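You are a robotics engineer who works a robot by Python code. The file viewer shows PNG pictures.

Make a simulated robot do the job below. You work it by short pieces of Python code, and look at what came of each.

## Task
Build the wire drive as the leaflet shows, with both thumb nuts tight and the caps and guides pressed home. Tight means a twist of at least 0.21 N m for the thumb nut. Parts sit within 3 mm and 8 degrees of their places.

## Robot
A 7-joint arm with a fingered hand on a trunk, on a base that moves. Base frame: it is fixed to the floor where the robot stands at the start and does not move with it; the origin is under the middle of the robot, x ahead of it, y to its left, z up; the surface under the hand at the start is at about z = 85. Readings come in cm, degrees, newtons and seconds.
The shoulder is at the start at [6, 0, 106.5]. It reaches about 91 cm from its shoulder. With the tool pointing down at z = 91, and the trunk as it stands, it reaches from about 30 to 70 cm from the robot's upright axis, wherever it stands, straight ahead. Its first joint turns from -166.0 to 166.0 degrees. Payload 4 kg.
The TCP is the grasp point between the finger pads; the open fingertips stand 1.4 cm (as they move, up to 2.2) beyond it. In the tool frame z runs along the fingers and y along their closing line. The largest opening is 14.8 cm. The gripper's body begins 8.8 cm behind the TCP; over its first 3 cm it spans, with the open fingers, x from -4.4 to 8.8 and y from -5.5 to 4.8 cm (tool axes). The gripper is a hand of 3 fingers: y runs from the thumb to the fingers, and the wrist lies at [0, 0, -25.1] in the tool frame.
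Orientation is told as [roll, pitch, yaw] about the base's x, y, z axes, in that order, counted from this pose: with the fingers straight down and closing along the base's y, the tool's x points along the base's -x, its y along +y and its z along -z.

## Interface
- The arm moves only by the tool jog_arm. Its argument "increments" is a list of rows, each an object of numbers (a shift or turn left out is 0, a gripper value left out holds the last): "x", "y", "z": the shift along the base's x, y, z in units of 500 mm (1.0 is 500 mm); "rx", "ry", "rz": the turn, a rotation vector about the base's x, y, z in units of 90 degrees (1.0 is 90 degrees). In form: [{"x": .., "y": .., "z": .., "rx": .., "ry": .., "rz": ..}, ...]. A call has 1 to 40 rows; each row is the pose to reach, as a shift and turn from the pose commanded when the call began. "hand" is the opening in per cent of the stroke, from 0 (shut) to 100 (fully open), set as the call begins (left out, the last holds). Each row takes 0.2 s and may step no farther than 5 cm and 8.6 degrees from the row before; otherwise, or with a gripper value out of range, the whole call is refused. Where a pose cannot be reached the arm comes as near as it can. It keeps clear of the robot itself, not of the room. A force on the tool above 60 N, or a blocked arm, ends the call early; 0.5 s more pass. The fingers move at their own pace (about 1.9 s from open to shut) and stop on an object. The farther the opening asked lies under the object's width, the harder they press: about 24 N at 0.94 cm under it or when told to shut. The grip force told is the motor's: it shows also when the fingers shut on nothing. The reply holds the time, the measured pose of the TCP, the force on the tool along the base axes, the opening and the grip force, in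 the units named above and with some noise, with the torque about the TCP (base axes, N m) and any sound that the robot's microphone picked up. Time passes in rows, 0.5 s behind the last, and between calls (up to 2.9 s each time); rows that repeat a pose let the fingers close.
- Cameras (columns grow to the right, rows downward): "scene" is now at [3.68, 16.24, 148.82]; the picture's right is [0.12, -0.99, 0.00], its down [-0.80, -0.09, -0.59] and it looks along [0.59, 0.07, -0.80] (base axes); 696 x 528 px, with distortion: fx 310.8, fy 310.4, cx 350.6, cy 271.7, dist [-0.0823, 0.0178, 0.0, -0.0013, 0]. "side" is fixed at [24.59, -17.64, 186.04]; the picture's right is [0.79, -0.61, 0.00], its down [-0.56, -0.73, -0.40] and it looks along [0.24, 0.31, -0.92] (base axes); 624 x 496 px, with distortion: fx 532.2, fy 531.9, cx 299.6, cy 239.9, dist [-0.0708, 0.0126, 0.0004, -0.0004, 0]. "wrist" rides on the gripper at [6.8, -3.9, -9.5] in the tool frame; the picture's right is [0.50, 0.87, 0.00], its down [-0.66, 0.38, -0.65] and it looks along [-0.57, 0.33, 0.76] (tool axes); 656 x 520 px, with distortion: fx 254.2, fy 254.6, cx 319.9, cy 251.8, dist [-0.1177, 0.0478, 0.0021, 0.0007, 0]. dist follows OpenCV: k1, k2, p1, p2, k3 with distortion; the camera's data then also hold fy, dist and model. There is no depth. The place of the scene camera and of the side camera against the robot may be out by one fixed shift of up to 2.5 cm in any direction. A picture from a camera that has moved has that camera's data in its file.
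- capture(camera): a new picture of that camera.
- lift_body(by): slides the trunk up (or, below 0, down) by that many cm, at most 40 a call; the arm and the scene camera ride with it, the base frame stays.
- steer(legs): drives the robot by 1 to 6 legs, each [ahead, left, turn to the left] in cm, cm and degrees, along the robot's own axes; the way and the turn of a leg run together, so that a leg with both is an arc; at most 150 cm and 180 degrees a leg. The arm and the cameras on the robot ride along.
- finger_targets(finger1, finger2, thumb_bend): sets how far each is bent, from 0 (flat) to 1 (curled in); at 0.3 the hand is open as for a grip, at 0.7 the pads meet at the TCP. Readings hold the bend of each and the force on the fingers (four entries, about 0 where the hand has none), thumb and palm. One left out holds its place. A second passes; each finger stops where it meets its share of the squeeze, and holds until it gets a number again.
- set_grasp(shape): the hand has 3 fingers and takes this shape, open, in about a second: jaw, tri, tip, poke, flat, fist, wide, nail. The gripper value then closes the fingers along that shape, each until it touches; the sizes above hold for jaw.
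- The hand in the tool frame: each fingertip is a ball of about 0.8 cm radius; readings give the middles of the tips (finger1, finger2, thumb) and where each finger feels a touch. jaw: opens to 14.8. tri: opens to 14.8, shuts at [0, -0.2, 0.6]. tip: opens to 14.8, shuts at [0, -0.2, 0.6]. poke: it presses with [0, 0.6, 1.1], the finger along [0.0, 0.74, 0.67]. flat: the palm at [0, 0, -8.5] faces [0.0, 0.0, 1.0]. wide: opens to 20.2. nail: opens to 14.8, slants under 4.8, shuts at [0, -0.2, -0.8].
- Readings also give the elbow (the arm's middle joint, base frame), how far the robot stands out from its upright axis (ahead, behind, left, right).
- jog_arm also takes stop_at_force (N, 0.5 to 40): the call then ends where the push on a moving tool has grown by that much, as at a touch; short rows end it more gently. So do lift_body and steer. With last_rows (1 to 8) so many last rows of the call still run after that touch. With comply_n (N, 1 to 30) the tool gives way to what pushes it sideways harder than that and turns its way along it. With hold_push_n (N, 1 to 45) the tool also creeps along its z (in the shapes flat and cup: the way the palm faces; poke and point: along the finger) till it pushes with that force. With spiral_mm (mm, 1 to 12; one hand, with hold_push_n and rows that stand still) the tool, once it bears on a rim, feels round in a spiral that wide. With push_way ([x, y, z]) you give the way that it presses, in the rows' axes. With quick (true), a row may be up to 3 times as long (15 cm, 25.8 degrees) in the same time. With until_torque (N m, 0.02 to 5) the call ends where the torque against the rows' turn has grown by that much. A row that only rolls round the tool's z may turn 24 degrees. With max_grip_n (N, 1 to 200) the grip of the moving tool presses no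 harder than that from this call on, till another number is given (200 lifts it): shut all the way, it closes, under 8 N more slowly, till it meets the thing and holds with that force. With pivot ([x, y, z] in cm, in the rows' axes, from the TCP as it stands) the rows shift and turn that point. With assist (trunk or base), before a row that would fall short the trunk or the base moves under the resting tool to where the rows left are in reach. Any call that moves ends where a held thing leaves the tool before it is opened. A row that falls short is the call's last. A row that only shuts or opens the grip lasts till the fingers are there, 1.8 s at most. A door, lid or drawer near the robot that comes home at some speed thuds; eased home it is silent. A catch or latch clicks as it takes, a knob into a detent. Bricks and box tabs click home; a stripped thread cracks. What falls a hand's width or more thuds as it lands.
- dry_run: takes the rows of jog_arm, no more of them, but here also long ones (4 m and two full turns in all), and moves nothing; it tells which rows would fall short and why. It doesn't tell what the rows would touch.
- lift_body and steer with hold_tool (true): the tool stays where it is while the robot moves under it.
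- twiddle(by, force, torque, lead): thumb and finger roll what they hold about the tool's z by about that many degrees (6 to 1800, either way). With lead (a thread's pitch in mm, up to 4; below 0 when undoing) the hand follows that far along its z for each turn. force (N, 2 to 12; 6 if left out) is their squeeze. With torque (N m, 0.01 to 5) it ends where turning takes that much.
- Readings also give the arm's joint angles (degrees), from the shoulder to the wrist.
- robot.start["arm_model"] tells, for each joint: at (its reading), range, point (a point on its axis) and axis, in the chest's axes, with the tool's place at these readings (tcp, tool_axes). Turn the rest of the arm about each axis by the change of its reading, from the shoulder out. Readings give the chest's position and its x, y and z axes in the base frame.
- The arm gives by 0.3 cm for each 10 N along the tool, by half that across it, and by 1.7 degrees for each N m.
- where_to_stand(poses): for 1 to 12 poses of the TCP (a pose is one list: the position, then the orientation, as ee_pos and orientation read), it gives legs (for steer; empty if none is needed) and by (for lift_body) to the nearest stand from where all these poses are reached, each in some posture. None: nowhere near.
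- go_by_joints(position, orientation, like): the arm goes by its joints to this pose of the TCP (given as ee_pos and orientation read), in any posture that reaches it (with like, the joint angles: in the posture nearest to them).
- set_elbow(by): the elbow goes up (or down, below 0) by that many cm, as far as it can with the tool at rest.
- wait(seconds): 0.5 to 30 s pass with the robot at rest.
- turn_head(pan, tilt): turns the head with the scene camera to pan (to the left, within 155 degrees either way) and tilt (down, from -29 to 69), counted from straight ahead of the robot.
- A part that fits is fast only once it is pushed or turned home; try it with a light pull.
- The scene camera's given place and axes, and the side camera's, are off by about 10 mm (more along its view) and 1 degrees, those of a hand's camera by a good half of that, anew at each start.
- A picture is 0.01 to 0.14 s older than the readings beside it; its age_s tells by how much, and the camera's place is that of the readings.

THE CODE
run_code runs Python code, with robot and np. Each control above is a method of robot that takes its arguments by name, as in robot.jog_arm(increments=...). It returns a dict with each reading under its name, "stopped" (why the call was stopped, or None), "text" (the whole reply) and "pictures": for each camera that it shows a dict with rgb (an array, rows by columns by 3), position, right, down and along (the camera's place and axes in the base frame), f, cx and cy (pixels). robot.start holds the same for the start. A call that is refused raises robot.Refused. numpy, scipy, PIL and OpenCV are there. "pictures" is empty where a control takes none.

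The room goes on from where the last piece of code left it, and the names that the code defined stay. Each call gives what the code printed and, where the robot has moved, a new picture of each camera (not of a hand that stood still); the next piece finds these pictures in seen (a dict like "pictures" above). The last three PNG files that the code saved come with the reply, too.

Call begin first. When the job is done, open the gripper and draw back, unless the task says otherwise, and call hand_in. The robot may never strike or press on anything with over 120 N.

Request:
begin()

```text
The code runs in /workdir/runs/start0.
time: 0.0
ee_pos: [45.75, 10.14, 118.52]
orientation: [0.0, 0.1, 0.0]
ft_force: [0.0, 0.7, 0.3]
wrist_torque: [-0.01, -0.03, -0.04]
grip_width: 14.78
grip_force: 0.1
shape: jaw
bend: [0.3, 0.3, 0.3]
finger forces: [0.1, 0.0, 0.1, 0.0, 0.0, 0.0]
fingertips: [[7.15, 4.1, 0.58], [-7.07, 4.09, 0.61], [-0.02, -8.26, 0.65]]
joint angles: [11.3, 9.8, 30.5, 80.1, -4.9, 91.4, -71.3]
elbow: [14.88, 0.18, 139.08]
trunk travel left (down, up): [-50.0, 9.0]
robot x, y, heading: [-0.0, 0.1, -0.1]
stands out: [53.9, 28.5, 33.6, 26.1]
chest position: [0.01, 0.02, 106.43]
chest axes: [[1.0, 0.0, 0.0], [0.0, 1.0, -0.0001], [0.0, 0.0001, 1.0]]
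head pan, tilt: [6.7, 53.5]
at 0 s; pictures: scene, wrist, side
```

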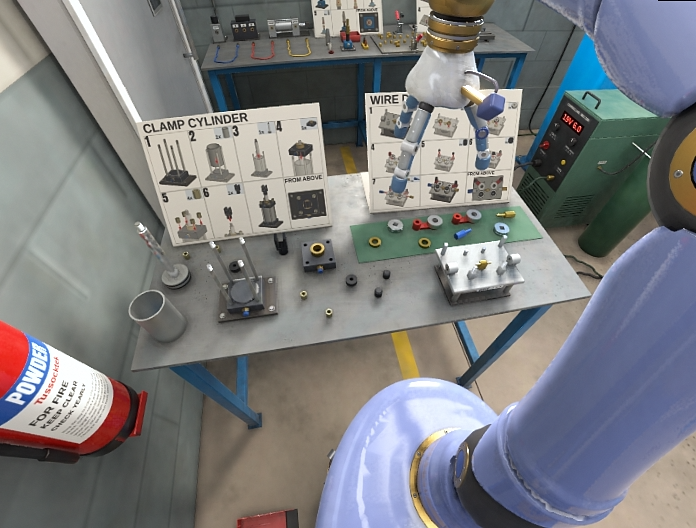

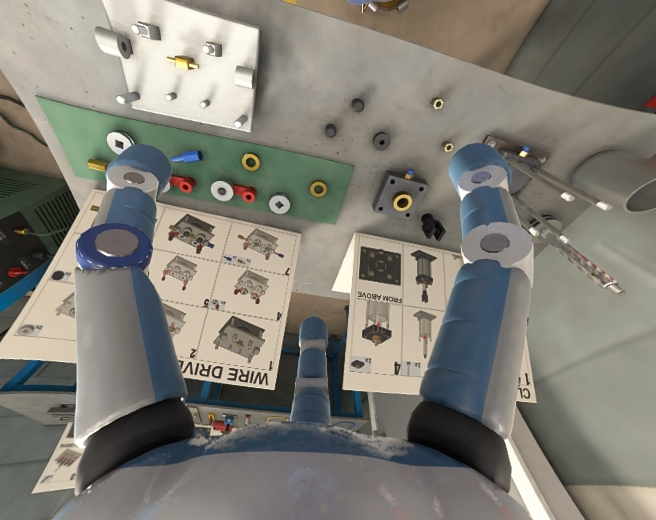

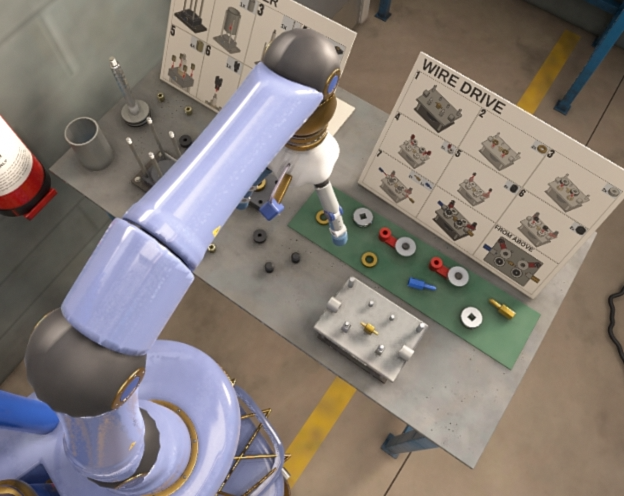

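```python
import cv2, os
from PIL import Image
print(robot.start.keys())
for k,v in robot.start['pictures'].items():
    print(k, {a:(b if a!='rgb' else b.shape) for a,b in v.items()})
print(robot.start['arm_model'])
def crop(p, box, s, name):
    im = Image.fromarray(p['rgb'] if isinstance(p,dict) else p).crop(box)
    im = im.resize((int(im.width*s), int(im.height*s)), Image.BICUBIC)
    im.save(name)
P=robot.start['pictures']
crop(P['side'],(350,40,624,310),4,'a.png')
crop(P['side'],(280,170,560,400),4,'b.png')
crop(P['scene'],(340,80,560,320),4,'c.png')
```

```text
dict_keys(['stopped', 'text', 'time', 'ee_pos', 'orientation', 'ft_force', 'wrist_torque', 'grip_width', 'grip_force', 'shape', 'bend', 'finger forces', 'fingertips', 'joint angles', 'elbow', 'trunk travel left (down, up)', 'robot x, y, heading', 'stands out', 'chest position', 'chest axes', 'head pan, tilt', 'pictures', 'arm_model'])
scene {'position': array([  3.68,  16.24, 148.82]), 'right': array([ 1.166e-01, -9.932e-01,  1.000e-04]), 'down': array([-0.7984, -0.0938, -0.5947]), 'along': array([ 0.5907,  0.0693, -0.8039]), 'f': 310.8, 'cx': 350.6, 'cy': 271.7, 'fy': 310.4, 'dist': array([-0.0823,  0.0178,  0.    , -0.0013,  0.    ]), 'model': 'radial', 'age_s': 0.046, 'rgb': (528, 696, 3)}
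wrist {'position': array([ 39.02,   6.1 , 128.04]), 'right': array([-5.007e-01,  8.656e-01,  7.000e-04]), 'down': array([0.6548, 0.3781, 0.6544]), 'along': array([ 0.5662,  0.3281, -0.7561]), 'f': 254.2, 'cx': 319.9, 'cy': 251.8, 'fy': 254.6, 'dist': array([-0.1177,  0.0478,  0.0021,  0.0007,  0.    ]), 'model': 'radial', 'age_s': 0.048, 'rgb': (520, 656, 3)}
side {'position': array([ 24.59, -17.64, 186.04]), 'right': array([ 0.792 , -0.6105,  0.    ]), 'down': array([-0.5608, -0.7274, -0.3955]), 'along': array([ 0.2415,  0.3132, -0.9185]), 'f': 532.2, 'cx': 299.6, 'cy': 239.9, 'fy': 531.9, 'dist': array([-0.0708,  0.0126,  0.0004, -0.0004,  0.    ]), 'model': 'radial', 'age_s': 0.037, 'rgb': (496, 624, 3)}
{'at': [11.34, 9.79, 30.54, 80.08, -4.94, 91.42, -71.25], 'range': [[-164.0, 164.0], [-84.0, 118.0], [-147.0, 147.0], [2.0, 147.0], [-164.0, 164.0], [-115.0, 115.0], [-172.0, 172.0]], 'point': [[6.0, -0.01, -16.17], [6.0, -0.01, 0.02], [7.68, -0.35, 9.97], [15.01, 0.07, 32.66], [24.82, 3.06, 36.56], [45.64, 10.12, 37.12], [45.65, 10.12, 30.12]], 'axis': [[0.0, 0.0001, -1.0], [0.1966, 0.9805, 0.0001], [0.1667, -0.0335, 0.9854], [-0.3217, 0.9429, 0.0865], [0.9468, 0.3207, 0.0255], [-0.3208, 0.9471, 0.0004], [0.0006, 0.0006, -1.0]], 'slides': [False, False, False, False, False, False, False], 'tcp': [45.66, 10.13, 12.05], 'tool_axes': [[-1.0, 0.0006, -0.0006], [0.0006, 1.0, 0.0006], [0.0006, 0.0006, -1.0]]}
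at 0 s; pictures: a.png, b.png, c.png
```

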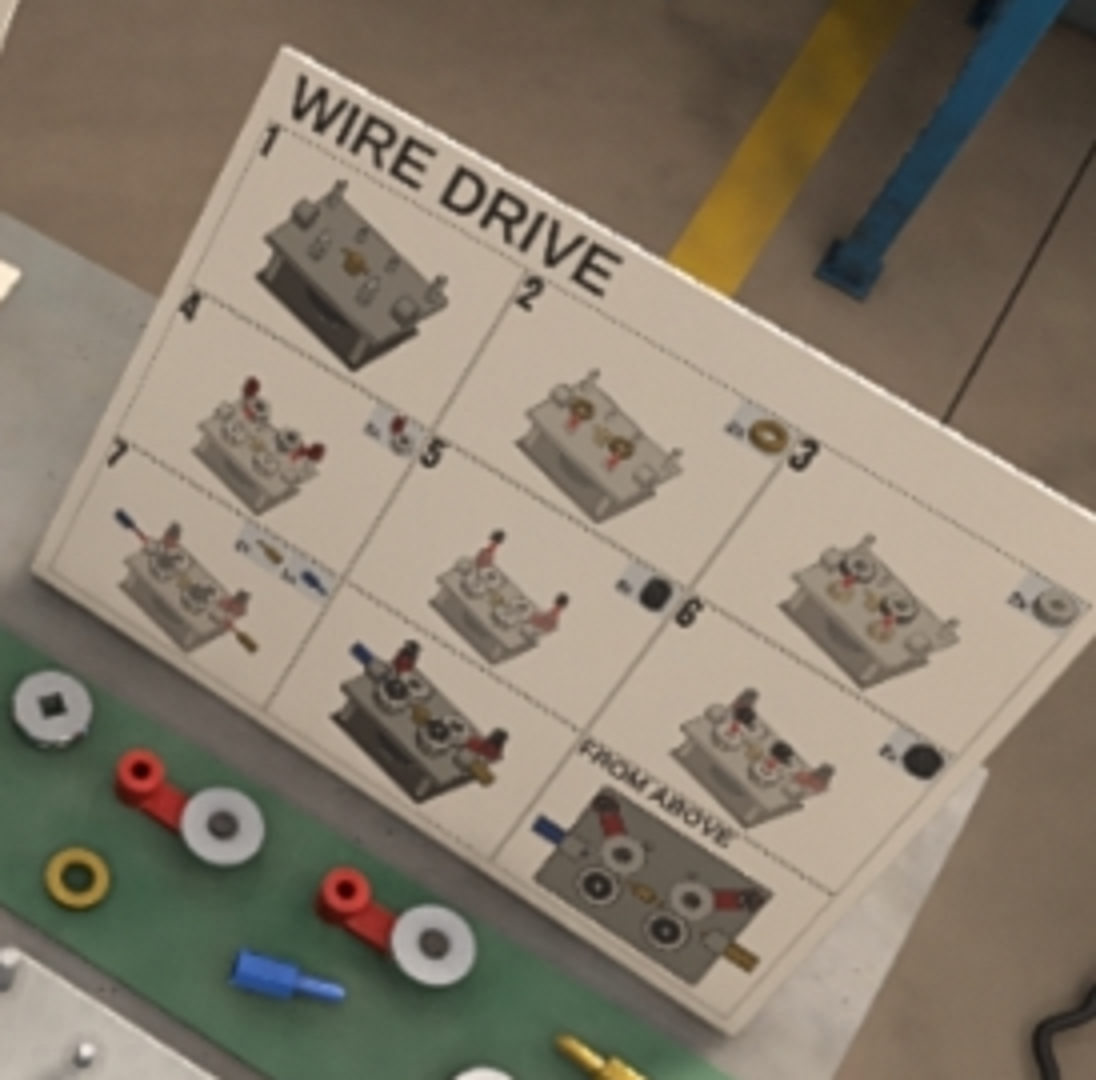

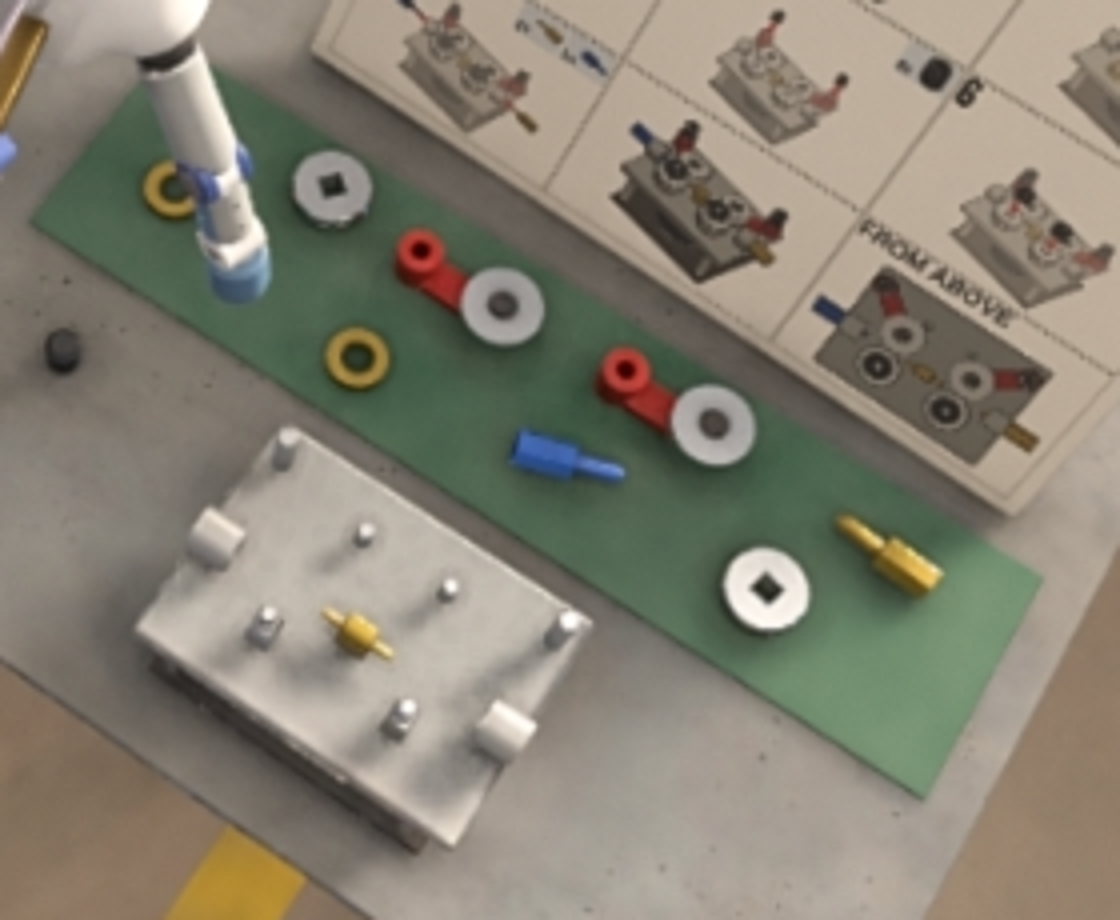

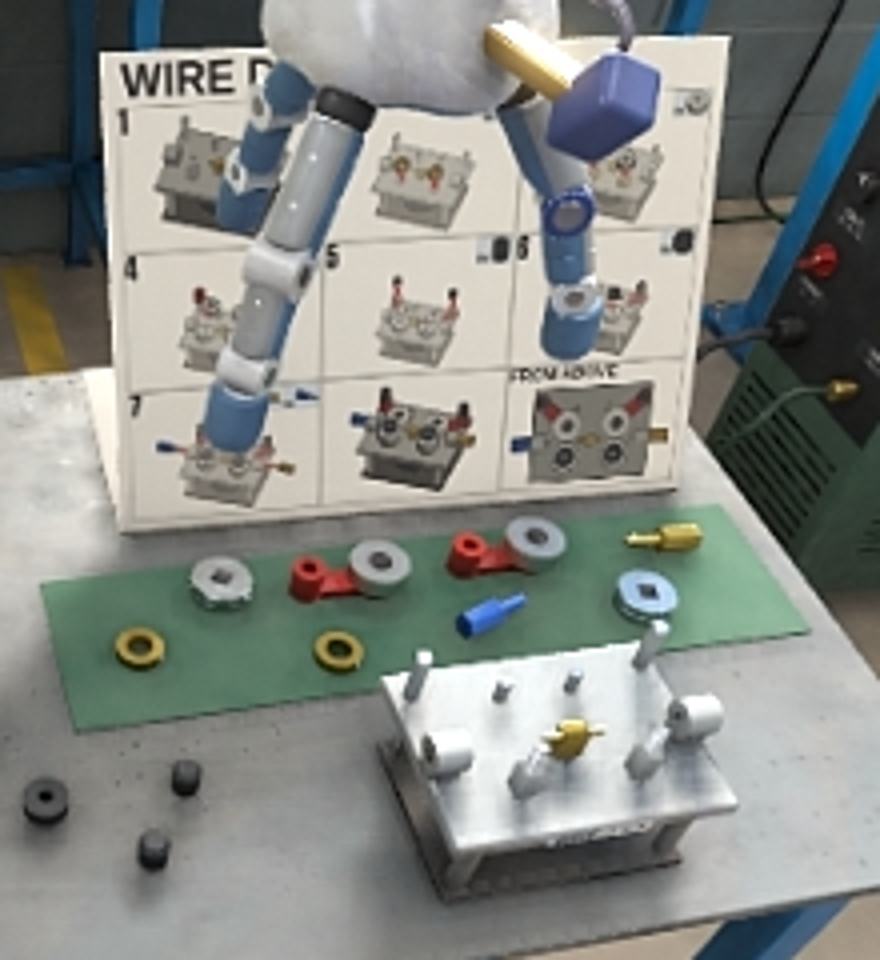

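```python
from scipy.spatial.transform import Rotation as Rot
R0=np.diag([-1.,1,-1])
def Rof(o): return Rot.from_euler('xyz',o,degrees=True).as_matrix()@R0
def oof(R): return Rot.from_matrix(R@R0.T).as_euler('xyz',degrees=True)
def KD(p): return np.array([[p['f'],0,p['cx']],[0,p['fy'],p['cy']],[0,0,1.]]), np.array(p['dist'],float)
def camR(p): return np.array([p['right'],p['down'],p['along']]).T
def ray(p,u,v):
    K,D=KD(p)
    q=cv2.undistortPointsIter(np.array([[[u,v]]],float),K,D,None,None,(cv2.TERM_CRITERIA_COUNT|cv2.TERM_CRITERIA_EPS,100,1e-9))[0,0]
    d=camR(p)@np.array([q[0],q[1],1]); return np.array(p['position'],float), d/np.linalg.norm(d)
def onz(p,u,v,z):
    o,d=ray(p,u,v); return o+d*(z-o[2])/d[2]
def proj(p,X):
    X=np.atleast_2d(np.array(X,float)); K,D=KD(p)
    Xc=(X-p['position'])@camR(p)
    r=cv2.projectPoints(Xc,np.zeros(3),np.zeros(3),K,D)[0][:,0]
    return r if len(r)>1 else r[0]
def tri(obs):
    A=np.zeros((3,3));b=np.zeros(3); rs=[]
    for p,u,v in obs:
        o,d=ray(p,u,v); M=np.eye(3)-np.outer(d,d); A+=M;b+=M@o; rs.append((o,M))
    X=np.linalg.solve(A,b); return X,[round(float(np.linalg.norm(M@(X-o))),3) for o,M in rs]
np.set_printoptions(precision=2,suppress=True,linewidth=160)
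S=P['side'];C=P['scene'];W=P['wrist']
pts={'ring1':((323,217),(375,242),(318,188)),'ring2':((369,259),(424.5,242.5),(251,161)),'roll1':((363,217),(395.5,225),(280,204)),'roll2':((471.5,317),(502,228.5),(120,141)),
'postL':((352,280),(445,245),(236,124)),'postR':((422,326),(504,237),(120,100)),'brassmid':((369,328),(482,264),(183,62))}
for k,(a,b,c) in pts.items():
    print(k,tri([(S,*a),(C,*b),(W,*c)]), tri([(C,*b),(W,*c)]))
for k,(a,b) in {'TL':((421,52),(365.5,93)),'BL':((358,183),(370,212)),'BR':((533,298),(511,202))}.items():
    print(k,tri([(S,*a),(C,*b)]))
for uv in [(131,368),(590,296),(525,190),(200,170)]: print(onz(C,*uv,85))
```

```text
ring1 (array([56.16, 15.89, 90.42]), [0.316, 0.473, 0.761]) (array([55.7 , 15.76, 90.86]), [0.602, 0.602])
ring2 (array([57.44,  3.86, 90.41]), [0.5, 0.351, 0.802]) (array([55.33,  4.34, 93.18]), [0.03, 0.03])
roll1 (array([62.13, 11.19, 90.83]), [0.494, 0.506, 0.918]) (array([59.8 , 11.18, 93.44]), [0.442, 0.442])
roll2 (array([ 65.46, -16.68,  89.25]), [0.53, 1.231, 1.677]) (array([ 60.8 , -13.6 ,  94.48]), [1.148, 1.148])
postL (array([50.18,  1.07, 98.1 ]), [0.358, 0.309, 0.56]) (array([49.18,  1.58, 99.67]), [0.178, 0.178])
postR (array([ 54.75, -12.45,  96.98]), [0.341, 1.015, 1.258]) (array([ 53.03, -10.94,  99.36]), [1.004, 1.004])
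brassmid (array([47.67, -6.99, 95.68]), [0.324, 0.682, 0.951]) (array([46.92, -6.27, 97.08]), [0.729, 0.729])
TL (array([ 81.12,  21.57, 115.95]), [0.175, 0.175])
BL (array([67.29, 18.11, 90.26]), [0.335, 0.335])
BR (array([ 77.13, -21.74,  90.56]), [0.303, 0.303])
[19.4  65.66 85.  ]
[ 50.04 -39.42  85.  ]
[ 90.7  -31.64  85.  ]
[88.37 79.07 85.  ]
at 0 s; pictures: none, as the robot has not moved
```

```python
last=robot.start
def upd(r):
    global last
    last=r; return r
def pose(r=None):
    r=r or last
    return np.array(r['ee_pos'],float), Rof(r['orientation'])
def rows_to(dp,rv,step=3.0,astep=7.0,n=None):
    dp=np.array(dp,float); rv=np.array(rv,float)
    n=n or max(1,int(np.ceil(max(np.linalg.norm(dp)/step,np.linalg.norm(rv)/astep))))
    return [row(dp*i/n,rv*i/n) for i in range(1,n+1)]
def row(dp,rv=(0,0,0)):
    return dict(x=float(dp[0]/50),y=float(dp[1]/50),z=float(dp[2]/50),rx=float(rv[0]/90),ry=float(rv[1]/90),rz=float(rv[2]/90))
def st(r=None):
    r=r or last
    print('t',r['time'],'pos',r['ee_pos'],'ori',r['orientation'],'F',r['ft_force'],'T',r['wrist_torque'],'w',r['grip_width'],'gf',r['grip_force'],'stop',r['stopped'])
def goto(p=None,o=None,R=None,step=3.0,astep=7.0,hold=0,**kw):
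    p0,Rc=pose()
    p=p0 if p is None else np.array(p,float)
    if R is None: R=Rc if o is None else Rof(o)
    rv=Rot.from_matrix(R@Rc.T).as_rotvec(degrees=True)
    rows=rows_to(p-p0,rv,step,astep); rows+= [rows[-1]]*hold
    r=upd(robot.jog_arm(increments=rows,**kw)); st(); return r
def cap(c='wrist'):
    r=robot.capture(camera=c); return r['pictures'][c]
r=goto([56,0,120],[0,-15,-16])
print(r['text']); print(r['pictures'].keys())
r=robot.capture(camera='wrist'); print(r.keys()); print(r['text'])
w=r['pictures']['wrist']
Image.fromarray(w['rgb'][::-1,::-1]).resize((1312,1040),Image.BICUBIC).save('a.png')
```

```text
t 1.5 pos [55.96, 0.15, 120.0] ori [-0.1, -14.9, -16.1] F [0.8, -0.2, 0.0] T [-0.03, -0.01, 0.03] w 14.78 gf 0.0 stop None
time: 1.5
ee_pos: [55.96, 0.15, 120.0]
orientation: [-0.1, -14.9, -16.1]
ft_force: [0.8, -0.2, 0.0]
wrist_torque: [-0.03, -0.01, 0.03]
grip_width: 14.78
grip_force: 0.0
shape: jaw
bend: [0.3, 0.3, 0.3]
finger forces: [0.0, 0.0, 0.0, 0.0, 0.1, 0.0]
fingertips: [[7.15, 4.1, 0.58], [-7.07, 4.09, 0.61], [-0.02, -8.26, 0.65]]
joint angles: [15.3, 15.2, 23.8, 71.5, -12.1, 80.8, -66.4]
elbow: [17.78, -1.94, 138.43]
joints allow a turn about the tool's z of: [240.0, -110.0]
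trunk travel left (down, up): [-50.0, 9.0]
robot x, y, heading: [-0.0, 0.1, -0.1]
stands out: [65.0, 28.5, 33.6, 26.1]
chest position: [0.01, 0.03, 106.43]
chest axes: [[1.0, 0.0, 0.0], [0.0, 1.0, -0.0002], [0.0, 0.0002, 1.0]]
head pan, tilt: [6.7, 53.5]
dict_keys([])
dict_keys(['stopped', 'text', 'taken', 'pictures'])
taken
at 2 s; pictures: scene, wrist, side, a.png
```

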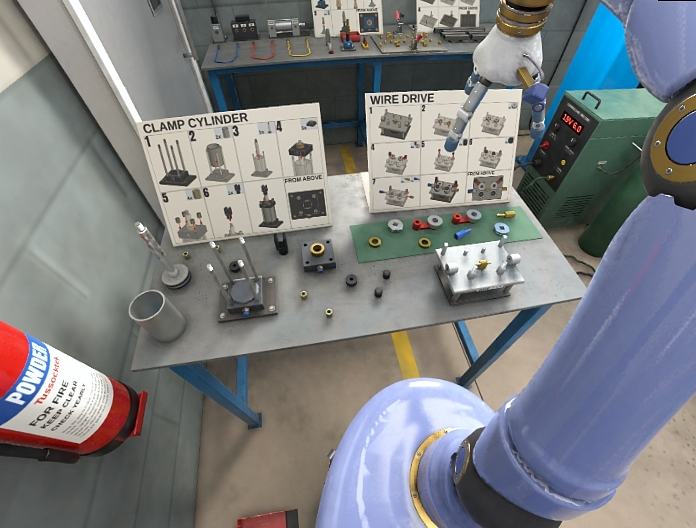

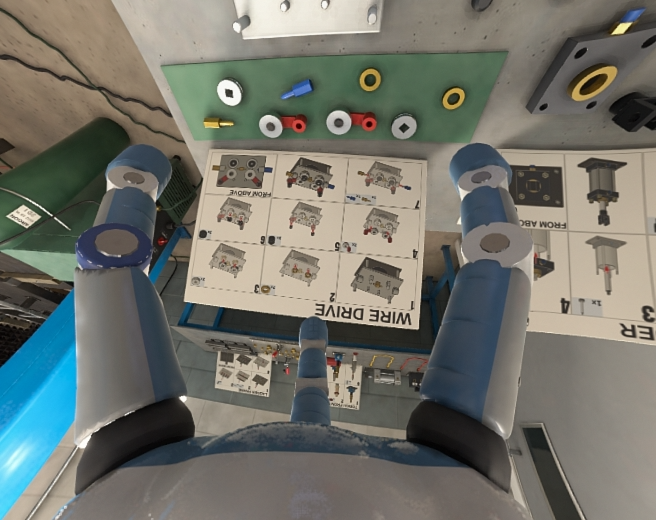

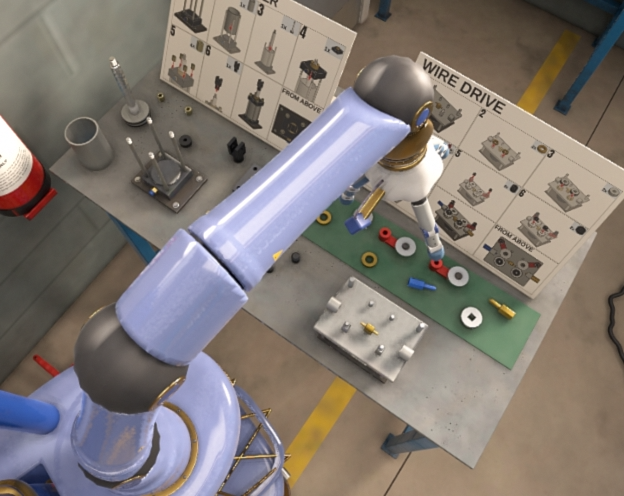

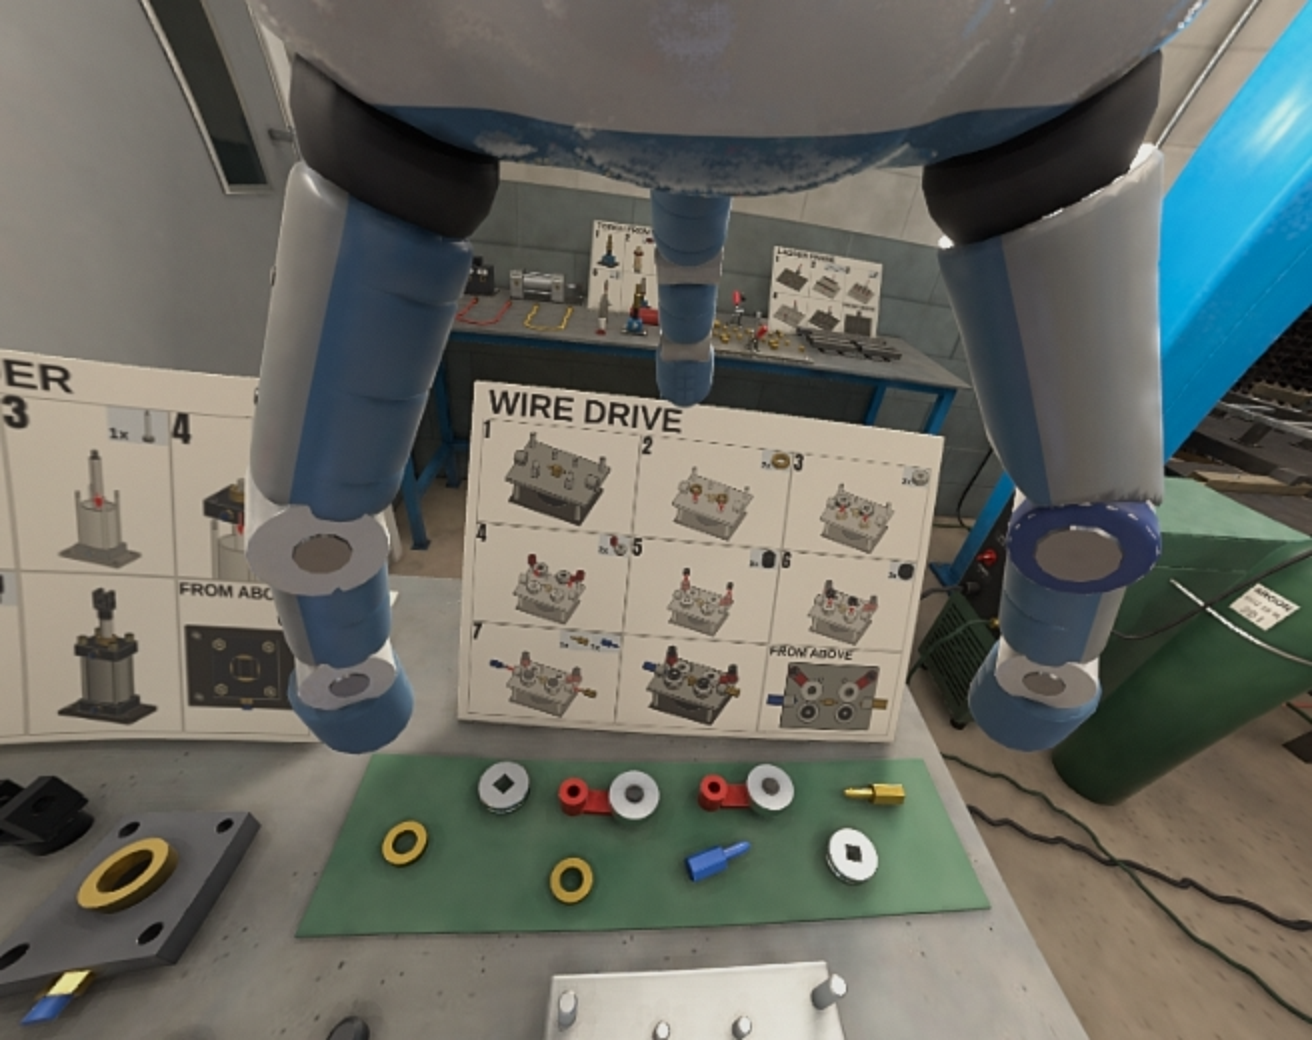

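```python
W1=w
for k,(a,b) in {'ring1':((318,188),(453.5,98)),'ring2':((251,161.5),(370,79)),'roll1':((280,204),(404,126.5)),'TL':((275,390),(418.5,330)),'BL':((301,234),(427,160)),'postL':((236,124),(372,17))}.items():
    print(k,tri([(W,*a),(W1,*b)]))
print(tri([(W1,184,302),(C,522,89)]), tri([(W1,209,149),(C,511,202),(S,533,298)]))
```

```text
ring1 (array([57.81, 16.6 , 85.24]), [0.013, 0.013])
ring2 (array([59.28,  3.87, 84.77]), [0.073, 0.073])
roll1 (array([64.37, 11.86, 85.09]), [0.103, 0.103])
TL (array([ 84.  ,  22.86, 110.97]), [0.016, 0.016])
BL (array([68.89, 18.77, 84.93]), [0.106, 0.106])
postL (array([51.08,  0.88, 94.34]), [0.076, 0.076])
(array([155.52, -42.11,  91.11]), [1.112, 1.112]) (array([ 77.25, -21.44,  89.45]), [1.472, 1.002, 0.653])
at 2 s; pictures: none, as the robot has not moved
```

```python
n=np.array([-0.83,-0.21,0.515]); cen=np.array([81.5,0.5,98])
p=cen+14*n
p0,Rc=pose(); R=Rof([0,-17,-16]); rv=Rot.from_matrix(R@Rc.T).as_rotvec(degrees=True)
print(p, robot.dry_run(increments=[row(p-p0,rv)])['text'])
r=goto(p,[0,-17,-16])
w=cap(); W2=w
def up(w,name,box=None,s=2):
    im=Image.fromarray(w['rgb'][::-1,::-1])
    if box: im=im.crop(box)
    im.resize((int(im.width*s),int(im.height*s)),Image.BICUBIC).save(name)
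up(w,'a.png',(120,130,560,460),3)
```

```text
[ 69.88  -2.44 105.21] every row is in reach
fingertips at the last pose, as now bent (base frame): [[64.6, 3.2, 102.6], [77.6, -0.6, 106.8], [67.8, -10.5, 104.6]]
t 3.5 pos [69.8, -2.64, 105.06] ori [0.0, -17.1, -15.9] F [0.3, 0.2, -0.5] T [0.01, -0.02, -0.01] w 14.78 gf 0.0 stop None
at 4 s; pictures: scene, wrist, side, a.png
```

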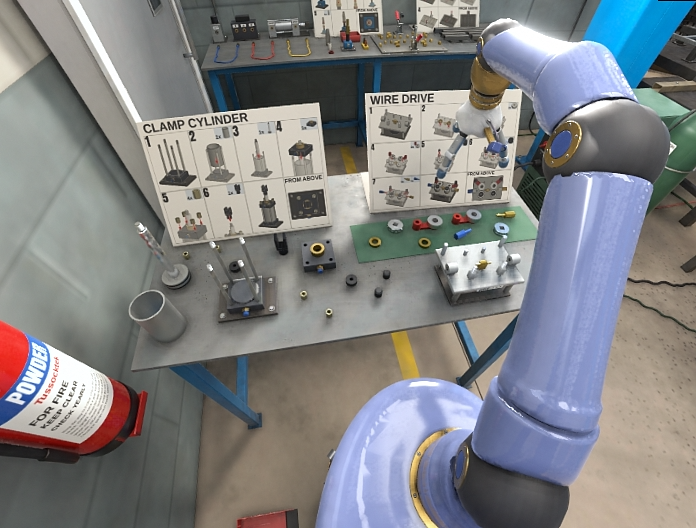

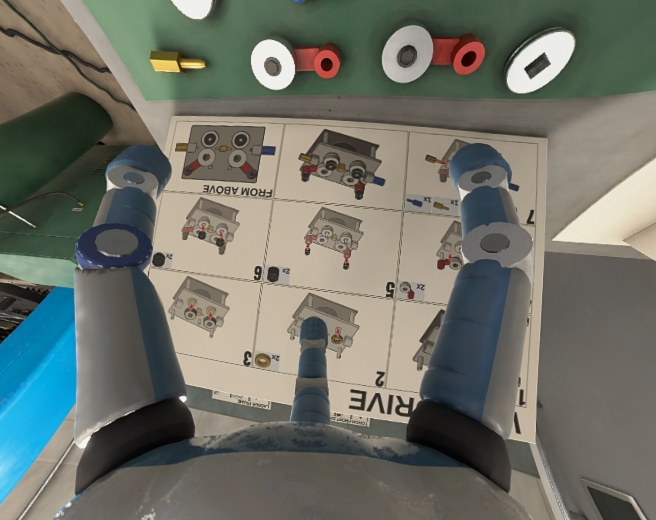

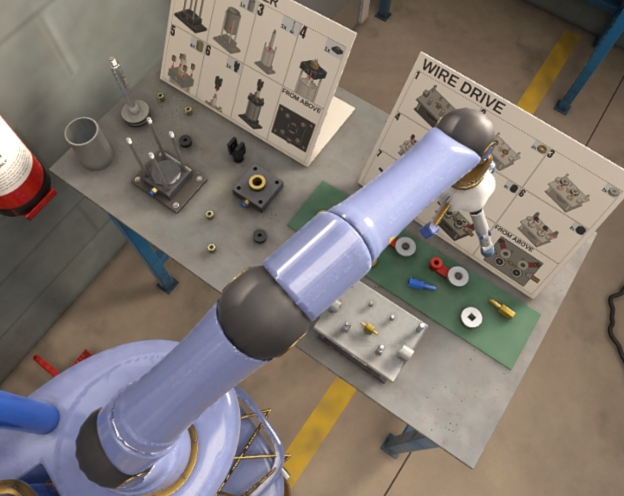

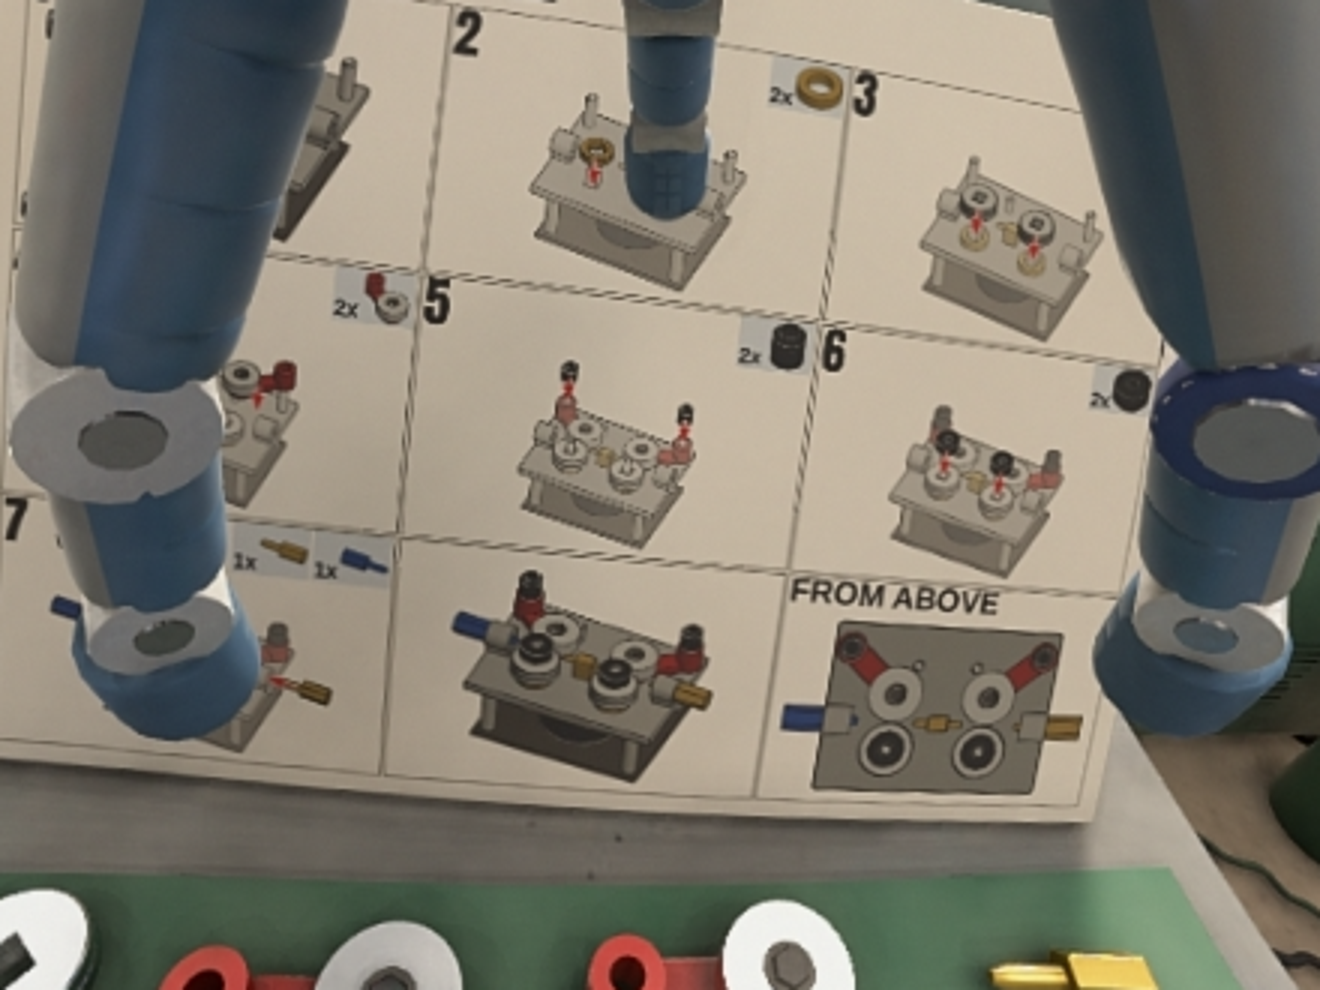

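```python
u=np.array([0.25,-0.968,0]); v=np.array([0.498,0.135,0.858])
p=cen+11*n-12*u+0*v
r=goto(p,[0,-17,-16]); w=cap(); W3=w
up(w,'a.png',(150,130,500,460),3.5)
p=cen+11*n+11*u-4*v
p0,Rc=pose()
print(robot.dry_run(increments=[row(p-p0)])['text'])
```

```text
t 5.0 pos [69.32, 9.66, 103.67] ori [0.0, -17.2, -16.1] F [0.0, -0.7, 0.2] T [0.04, -0.03, 0.0] w 14.78 gf 0.1 stop None
every row is in reach
fingertips at the last pose, as now bent (base frame): [[68.0, -7.0, 97.7], [81.0, -10.8, 101.9], [71.1, -20.7, 99.8]]
at 5 s; pictures: scene, wrist, side, a.png
```

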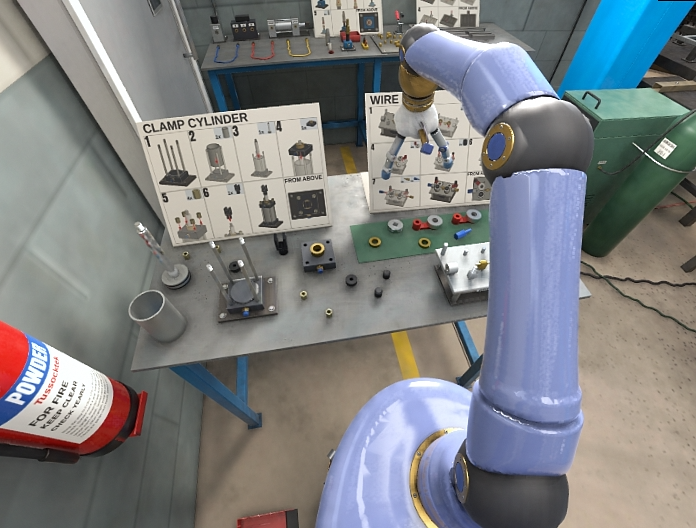

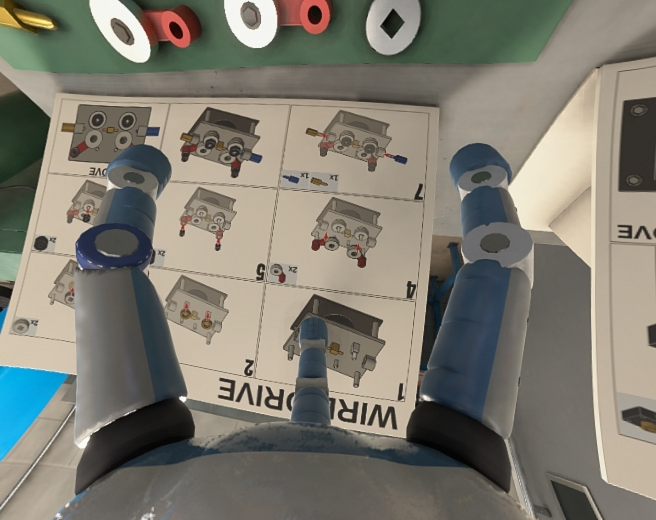

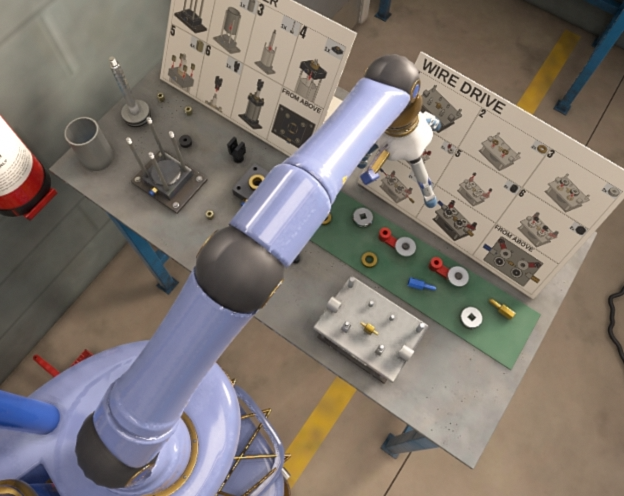

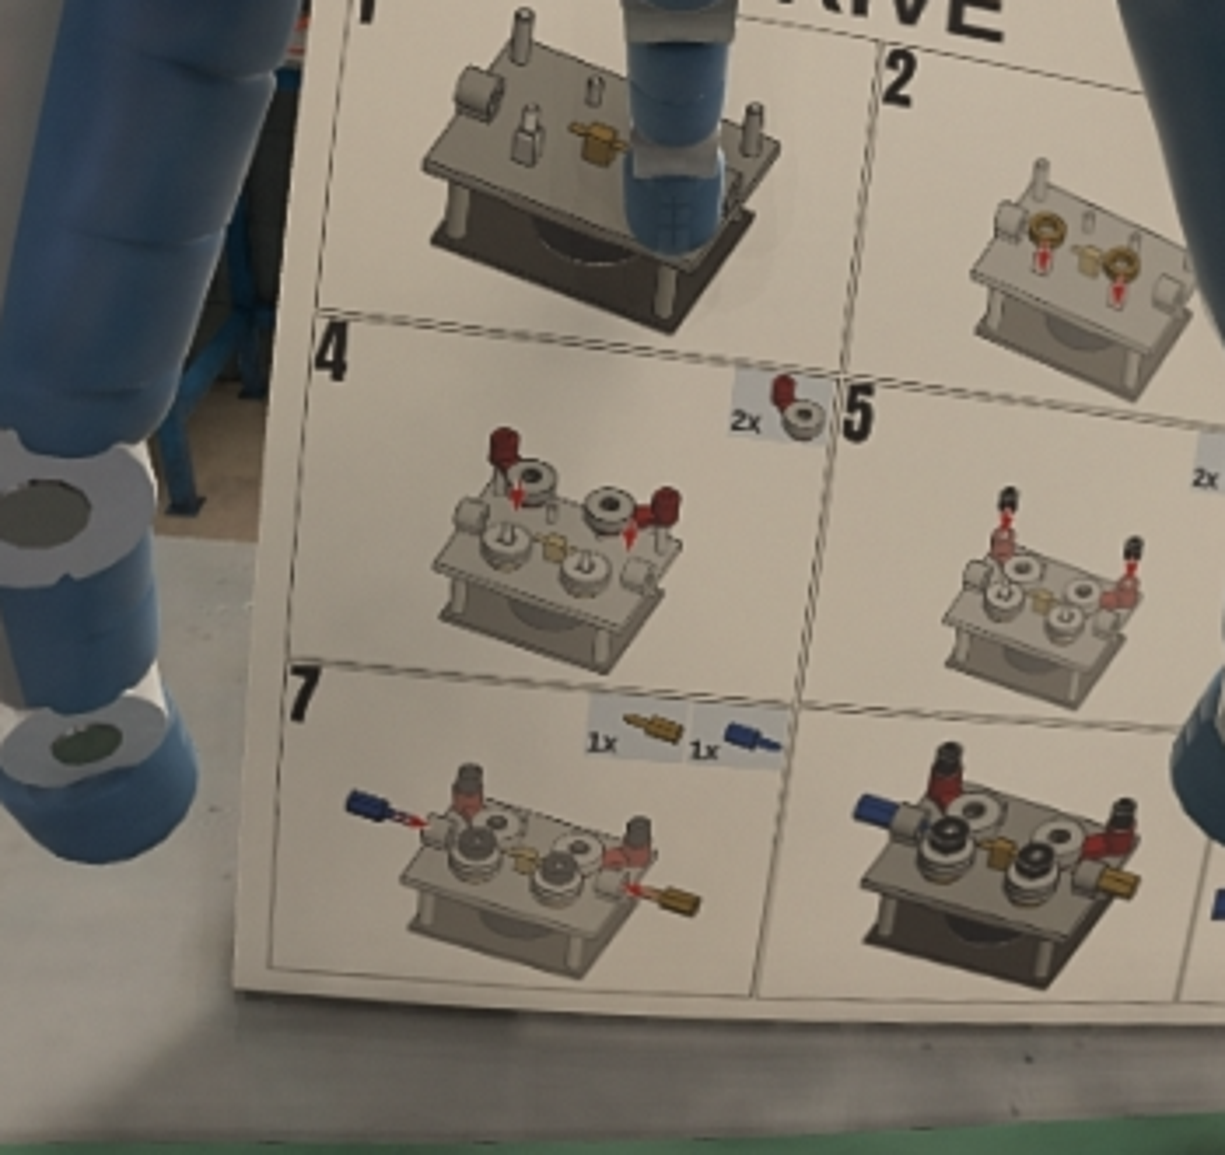

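```python
p=cen+11*n+11*u-4*v
r=goto(p,[0,-17,-16]); w=cap(); W4=w
up(w,'a.png',(170,130,500,420),4)
```

```text
t 7.1 pos [73.04, -12.85, 100.38] ori [0.3, -17.0, -15.9] F [-0.1, 1.1, -0.8] T [0.02, 0.0, 0.0] w 14.78 gf 0.0 stop None
at 7 s; pictures: scene, wrist, side, a.png
```

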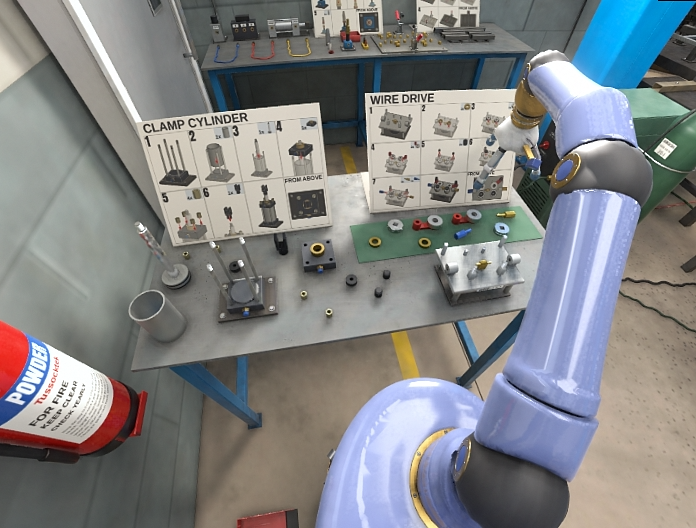

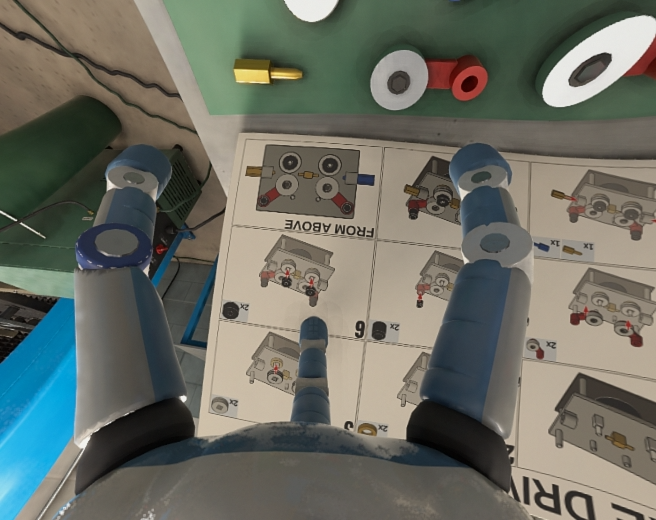

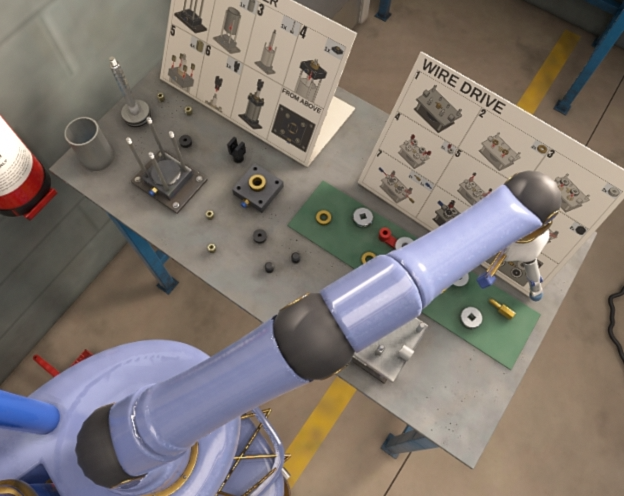

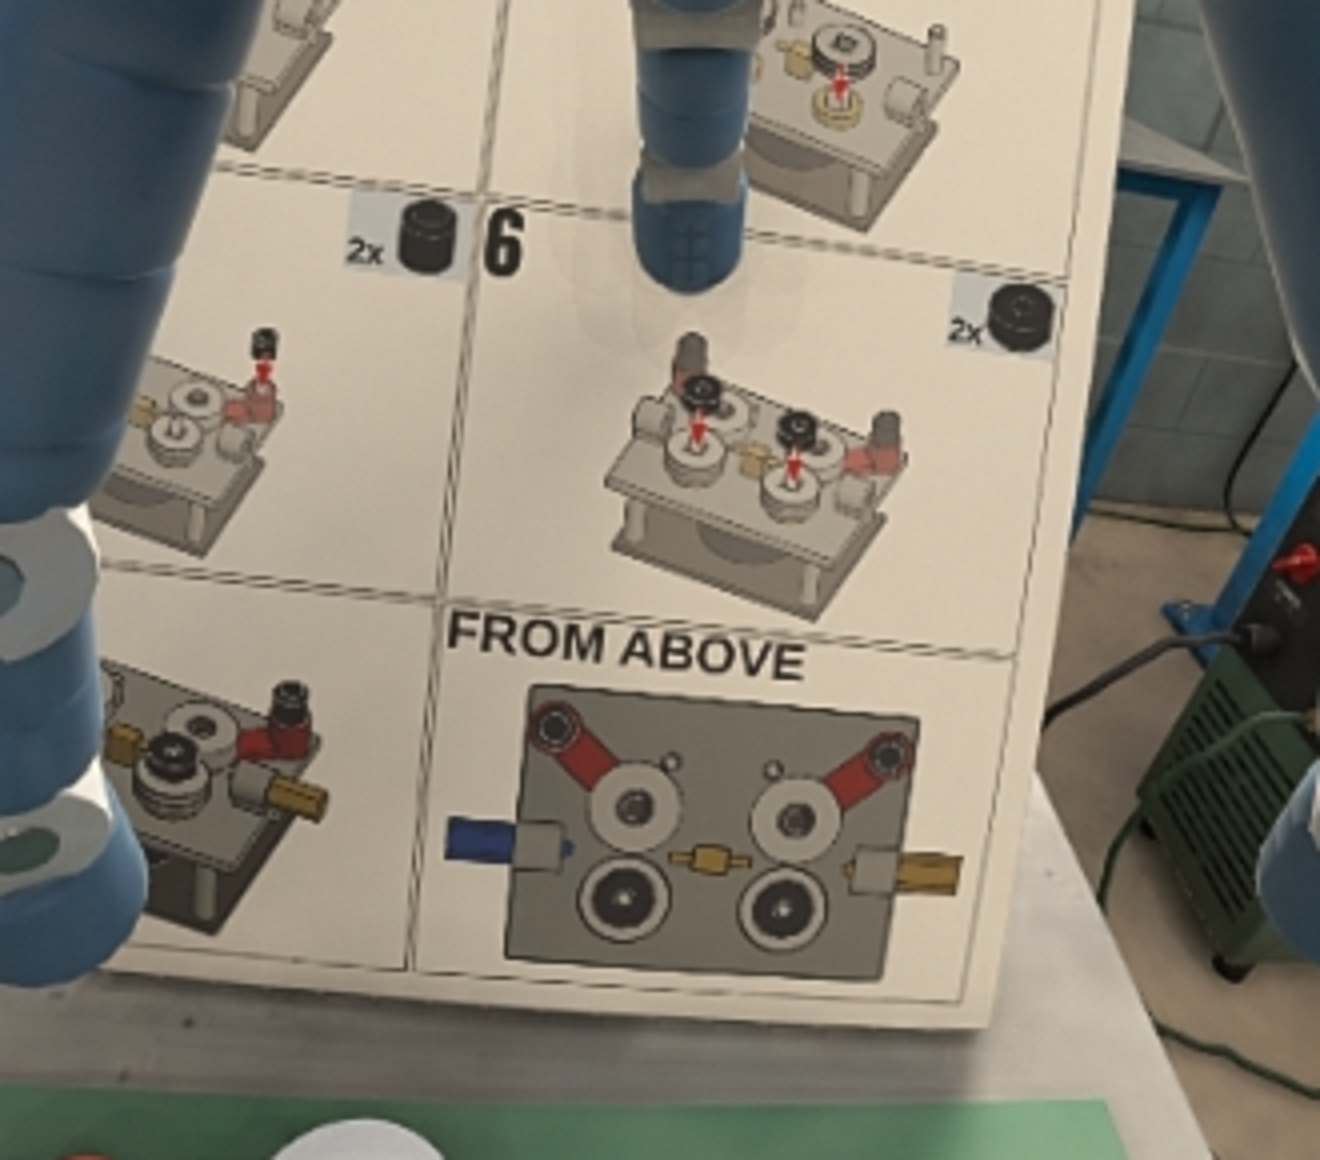

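```python
r=goto([58,-4,110],[0,0,-16])
for sh in ['jaw','tip','nail']:
    r=upd(robot.set_grasp(shape=sh))
    for h in [40,25,15,8,0]:
        r=upd(robot.jog_arm(increments=[row([0,0,0])]*3,hand=h))
        print(sh,h,r['grip_width'],r['bend'],r['fingertips'],r['grip_force'])
        if h==15: 
            w=cap(); up(w,f'{sh}.png',None,1.5)
```

```text
t 8.9 pos [58.23, -4.03, 110.06] ori [-0.1, -0.1, -16.1] F [0.0, -0.1, 0.6] T [0.01, 0.0, 0.01] w 14.78 gf 0.1 stop None
jaw 40 5.91 [0.54, 0.54, 0.53] [[3.22, 1.86, 0.64], [-3.18, 1.96, 0.65], [0.0, -3.82, 0.53]] 0.0
jaw 25 3.52 [0.61, 0.61, 0.6] [[2.19, 1.41, 0.54], [-2.21, 1.17, 0.61], [0.04, -2.62, 0.61]] 0.0
jaw 15 2.16 [0.65, 0.65, 0.64] [[1.54, 0.86, 0.52], [-1.5, 0.84, 0.62], [-0.05, -1.95, 0.63]] 0.1
jaw 8 1.14 [0.68, 0.68, 0.67] [[1.12, 0.56, 0.58], [-1.01, 0.58, 0.49], [0.0, -1.25, 0.57]] 0.1
jaw 0 0.02 [0.71, 0.7, 0.7] [[0.5, 0.44, 0.57], [-0.5, 0.4, 0.55], [0.0, -0.43, 0.63]] 24.2
tip 40 5.92 [0.54, 0.54, 0.54] [[3.17, 1.75, 0.69], [-3.11, 1.73, 0.48], [0.02, -3.72, 0.62]] 0.1
tip 25 3.62 [0.6, 0.6, 0.61] [[2.31, 1.26, 0.64], [-2.29, 1.22, 0.58], [0.01, -2.66, 0.68]] 0.0
tip 15 2.26 [0.65, 0.64, 0.64] [[1.57, 0.92, 0.51], [-1.68, 1.01, 0.57], [-0.08, -2.01, 0.66]] 0.0
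tip 8 1.09 [0.67, 0.67, 0.67] [[1.27, 0.65, 0.64], [-1.16, 0.61, 0.62], [0.03, -1.41, 0.67]] 0.0
tip 0 0.03 [0.71, 0.7, 0.7] [[0.51, 0.38, 0.64], [-0.46, 0.4, 0.55], [0.02, -0.53, 0.56]] 24.5
nail 40 5.97 [0.55, 0.56, 0.46] [[3.34, 1.9, -0.08], [-3.32, 1.75, -0.15], [0.05, -3.75, -0.11]] 0.0
nail 25 3.52 [0.65, 0.65, 0.53] [[2.11, 1.29, -0.8], [-2.26, 1.26, -0.79], [0.05, -2.59, -0.82]] 0.0
nail 15 2.24 [0.7, 0.7, 0.57] [[1.55, 0.97, -0.75], [-1.73, 1.02, -0.8], [-0.03, -1.91, -0.75]] 0.1
nail 8 1.23 [0.72, 0.72, 0.6] [[1.16, 0.67, -0.85], [-1.22, 0.66, -0.79], [-0.04, -1.4, -0.9]] 0.1
nail 0 0.01 [0.75, 0.75, 0.84] [[0.5, 0.42, -0.81], [-0.48, 0.32, -0.91], [-0.02, -0.46, -0.93]] 23.2
at 36 s; pictures: scene, wrist, side, jaw.png, tip.png, nail.png
```

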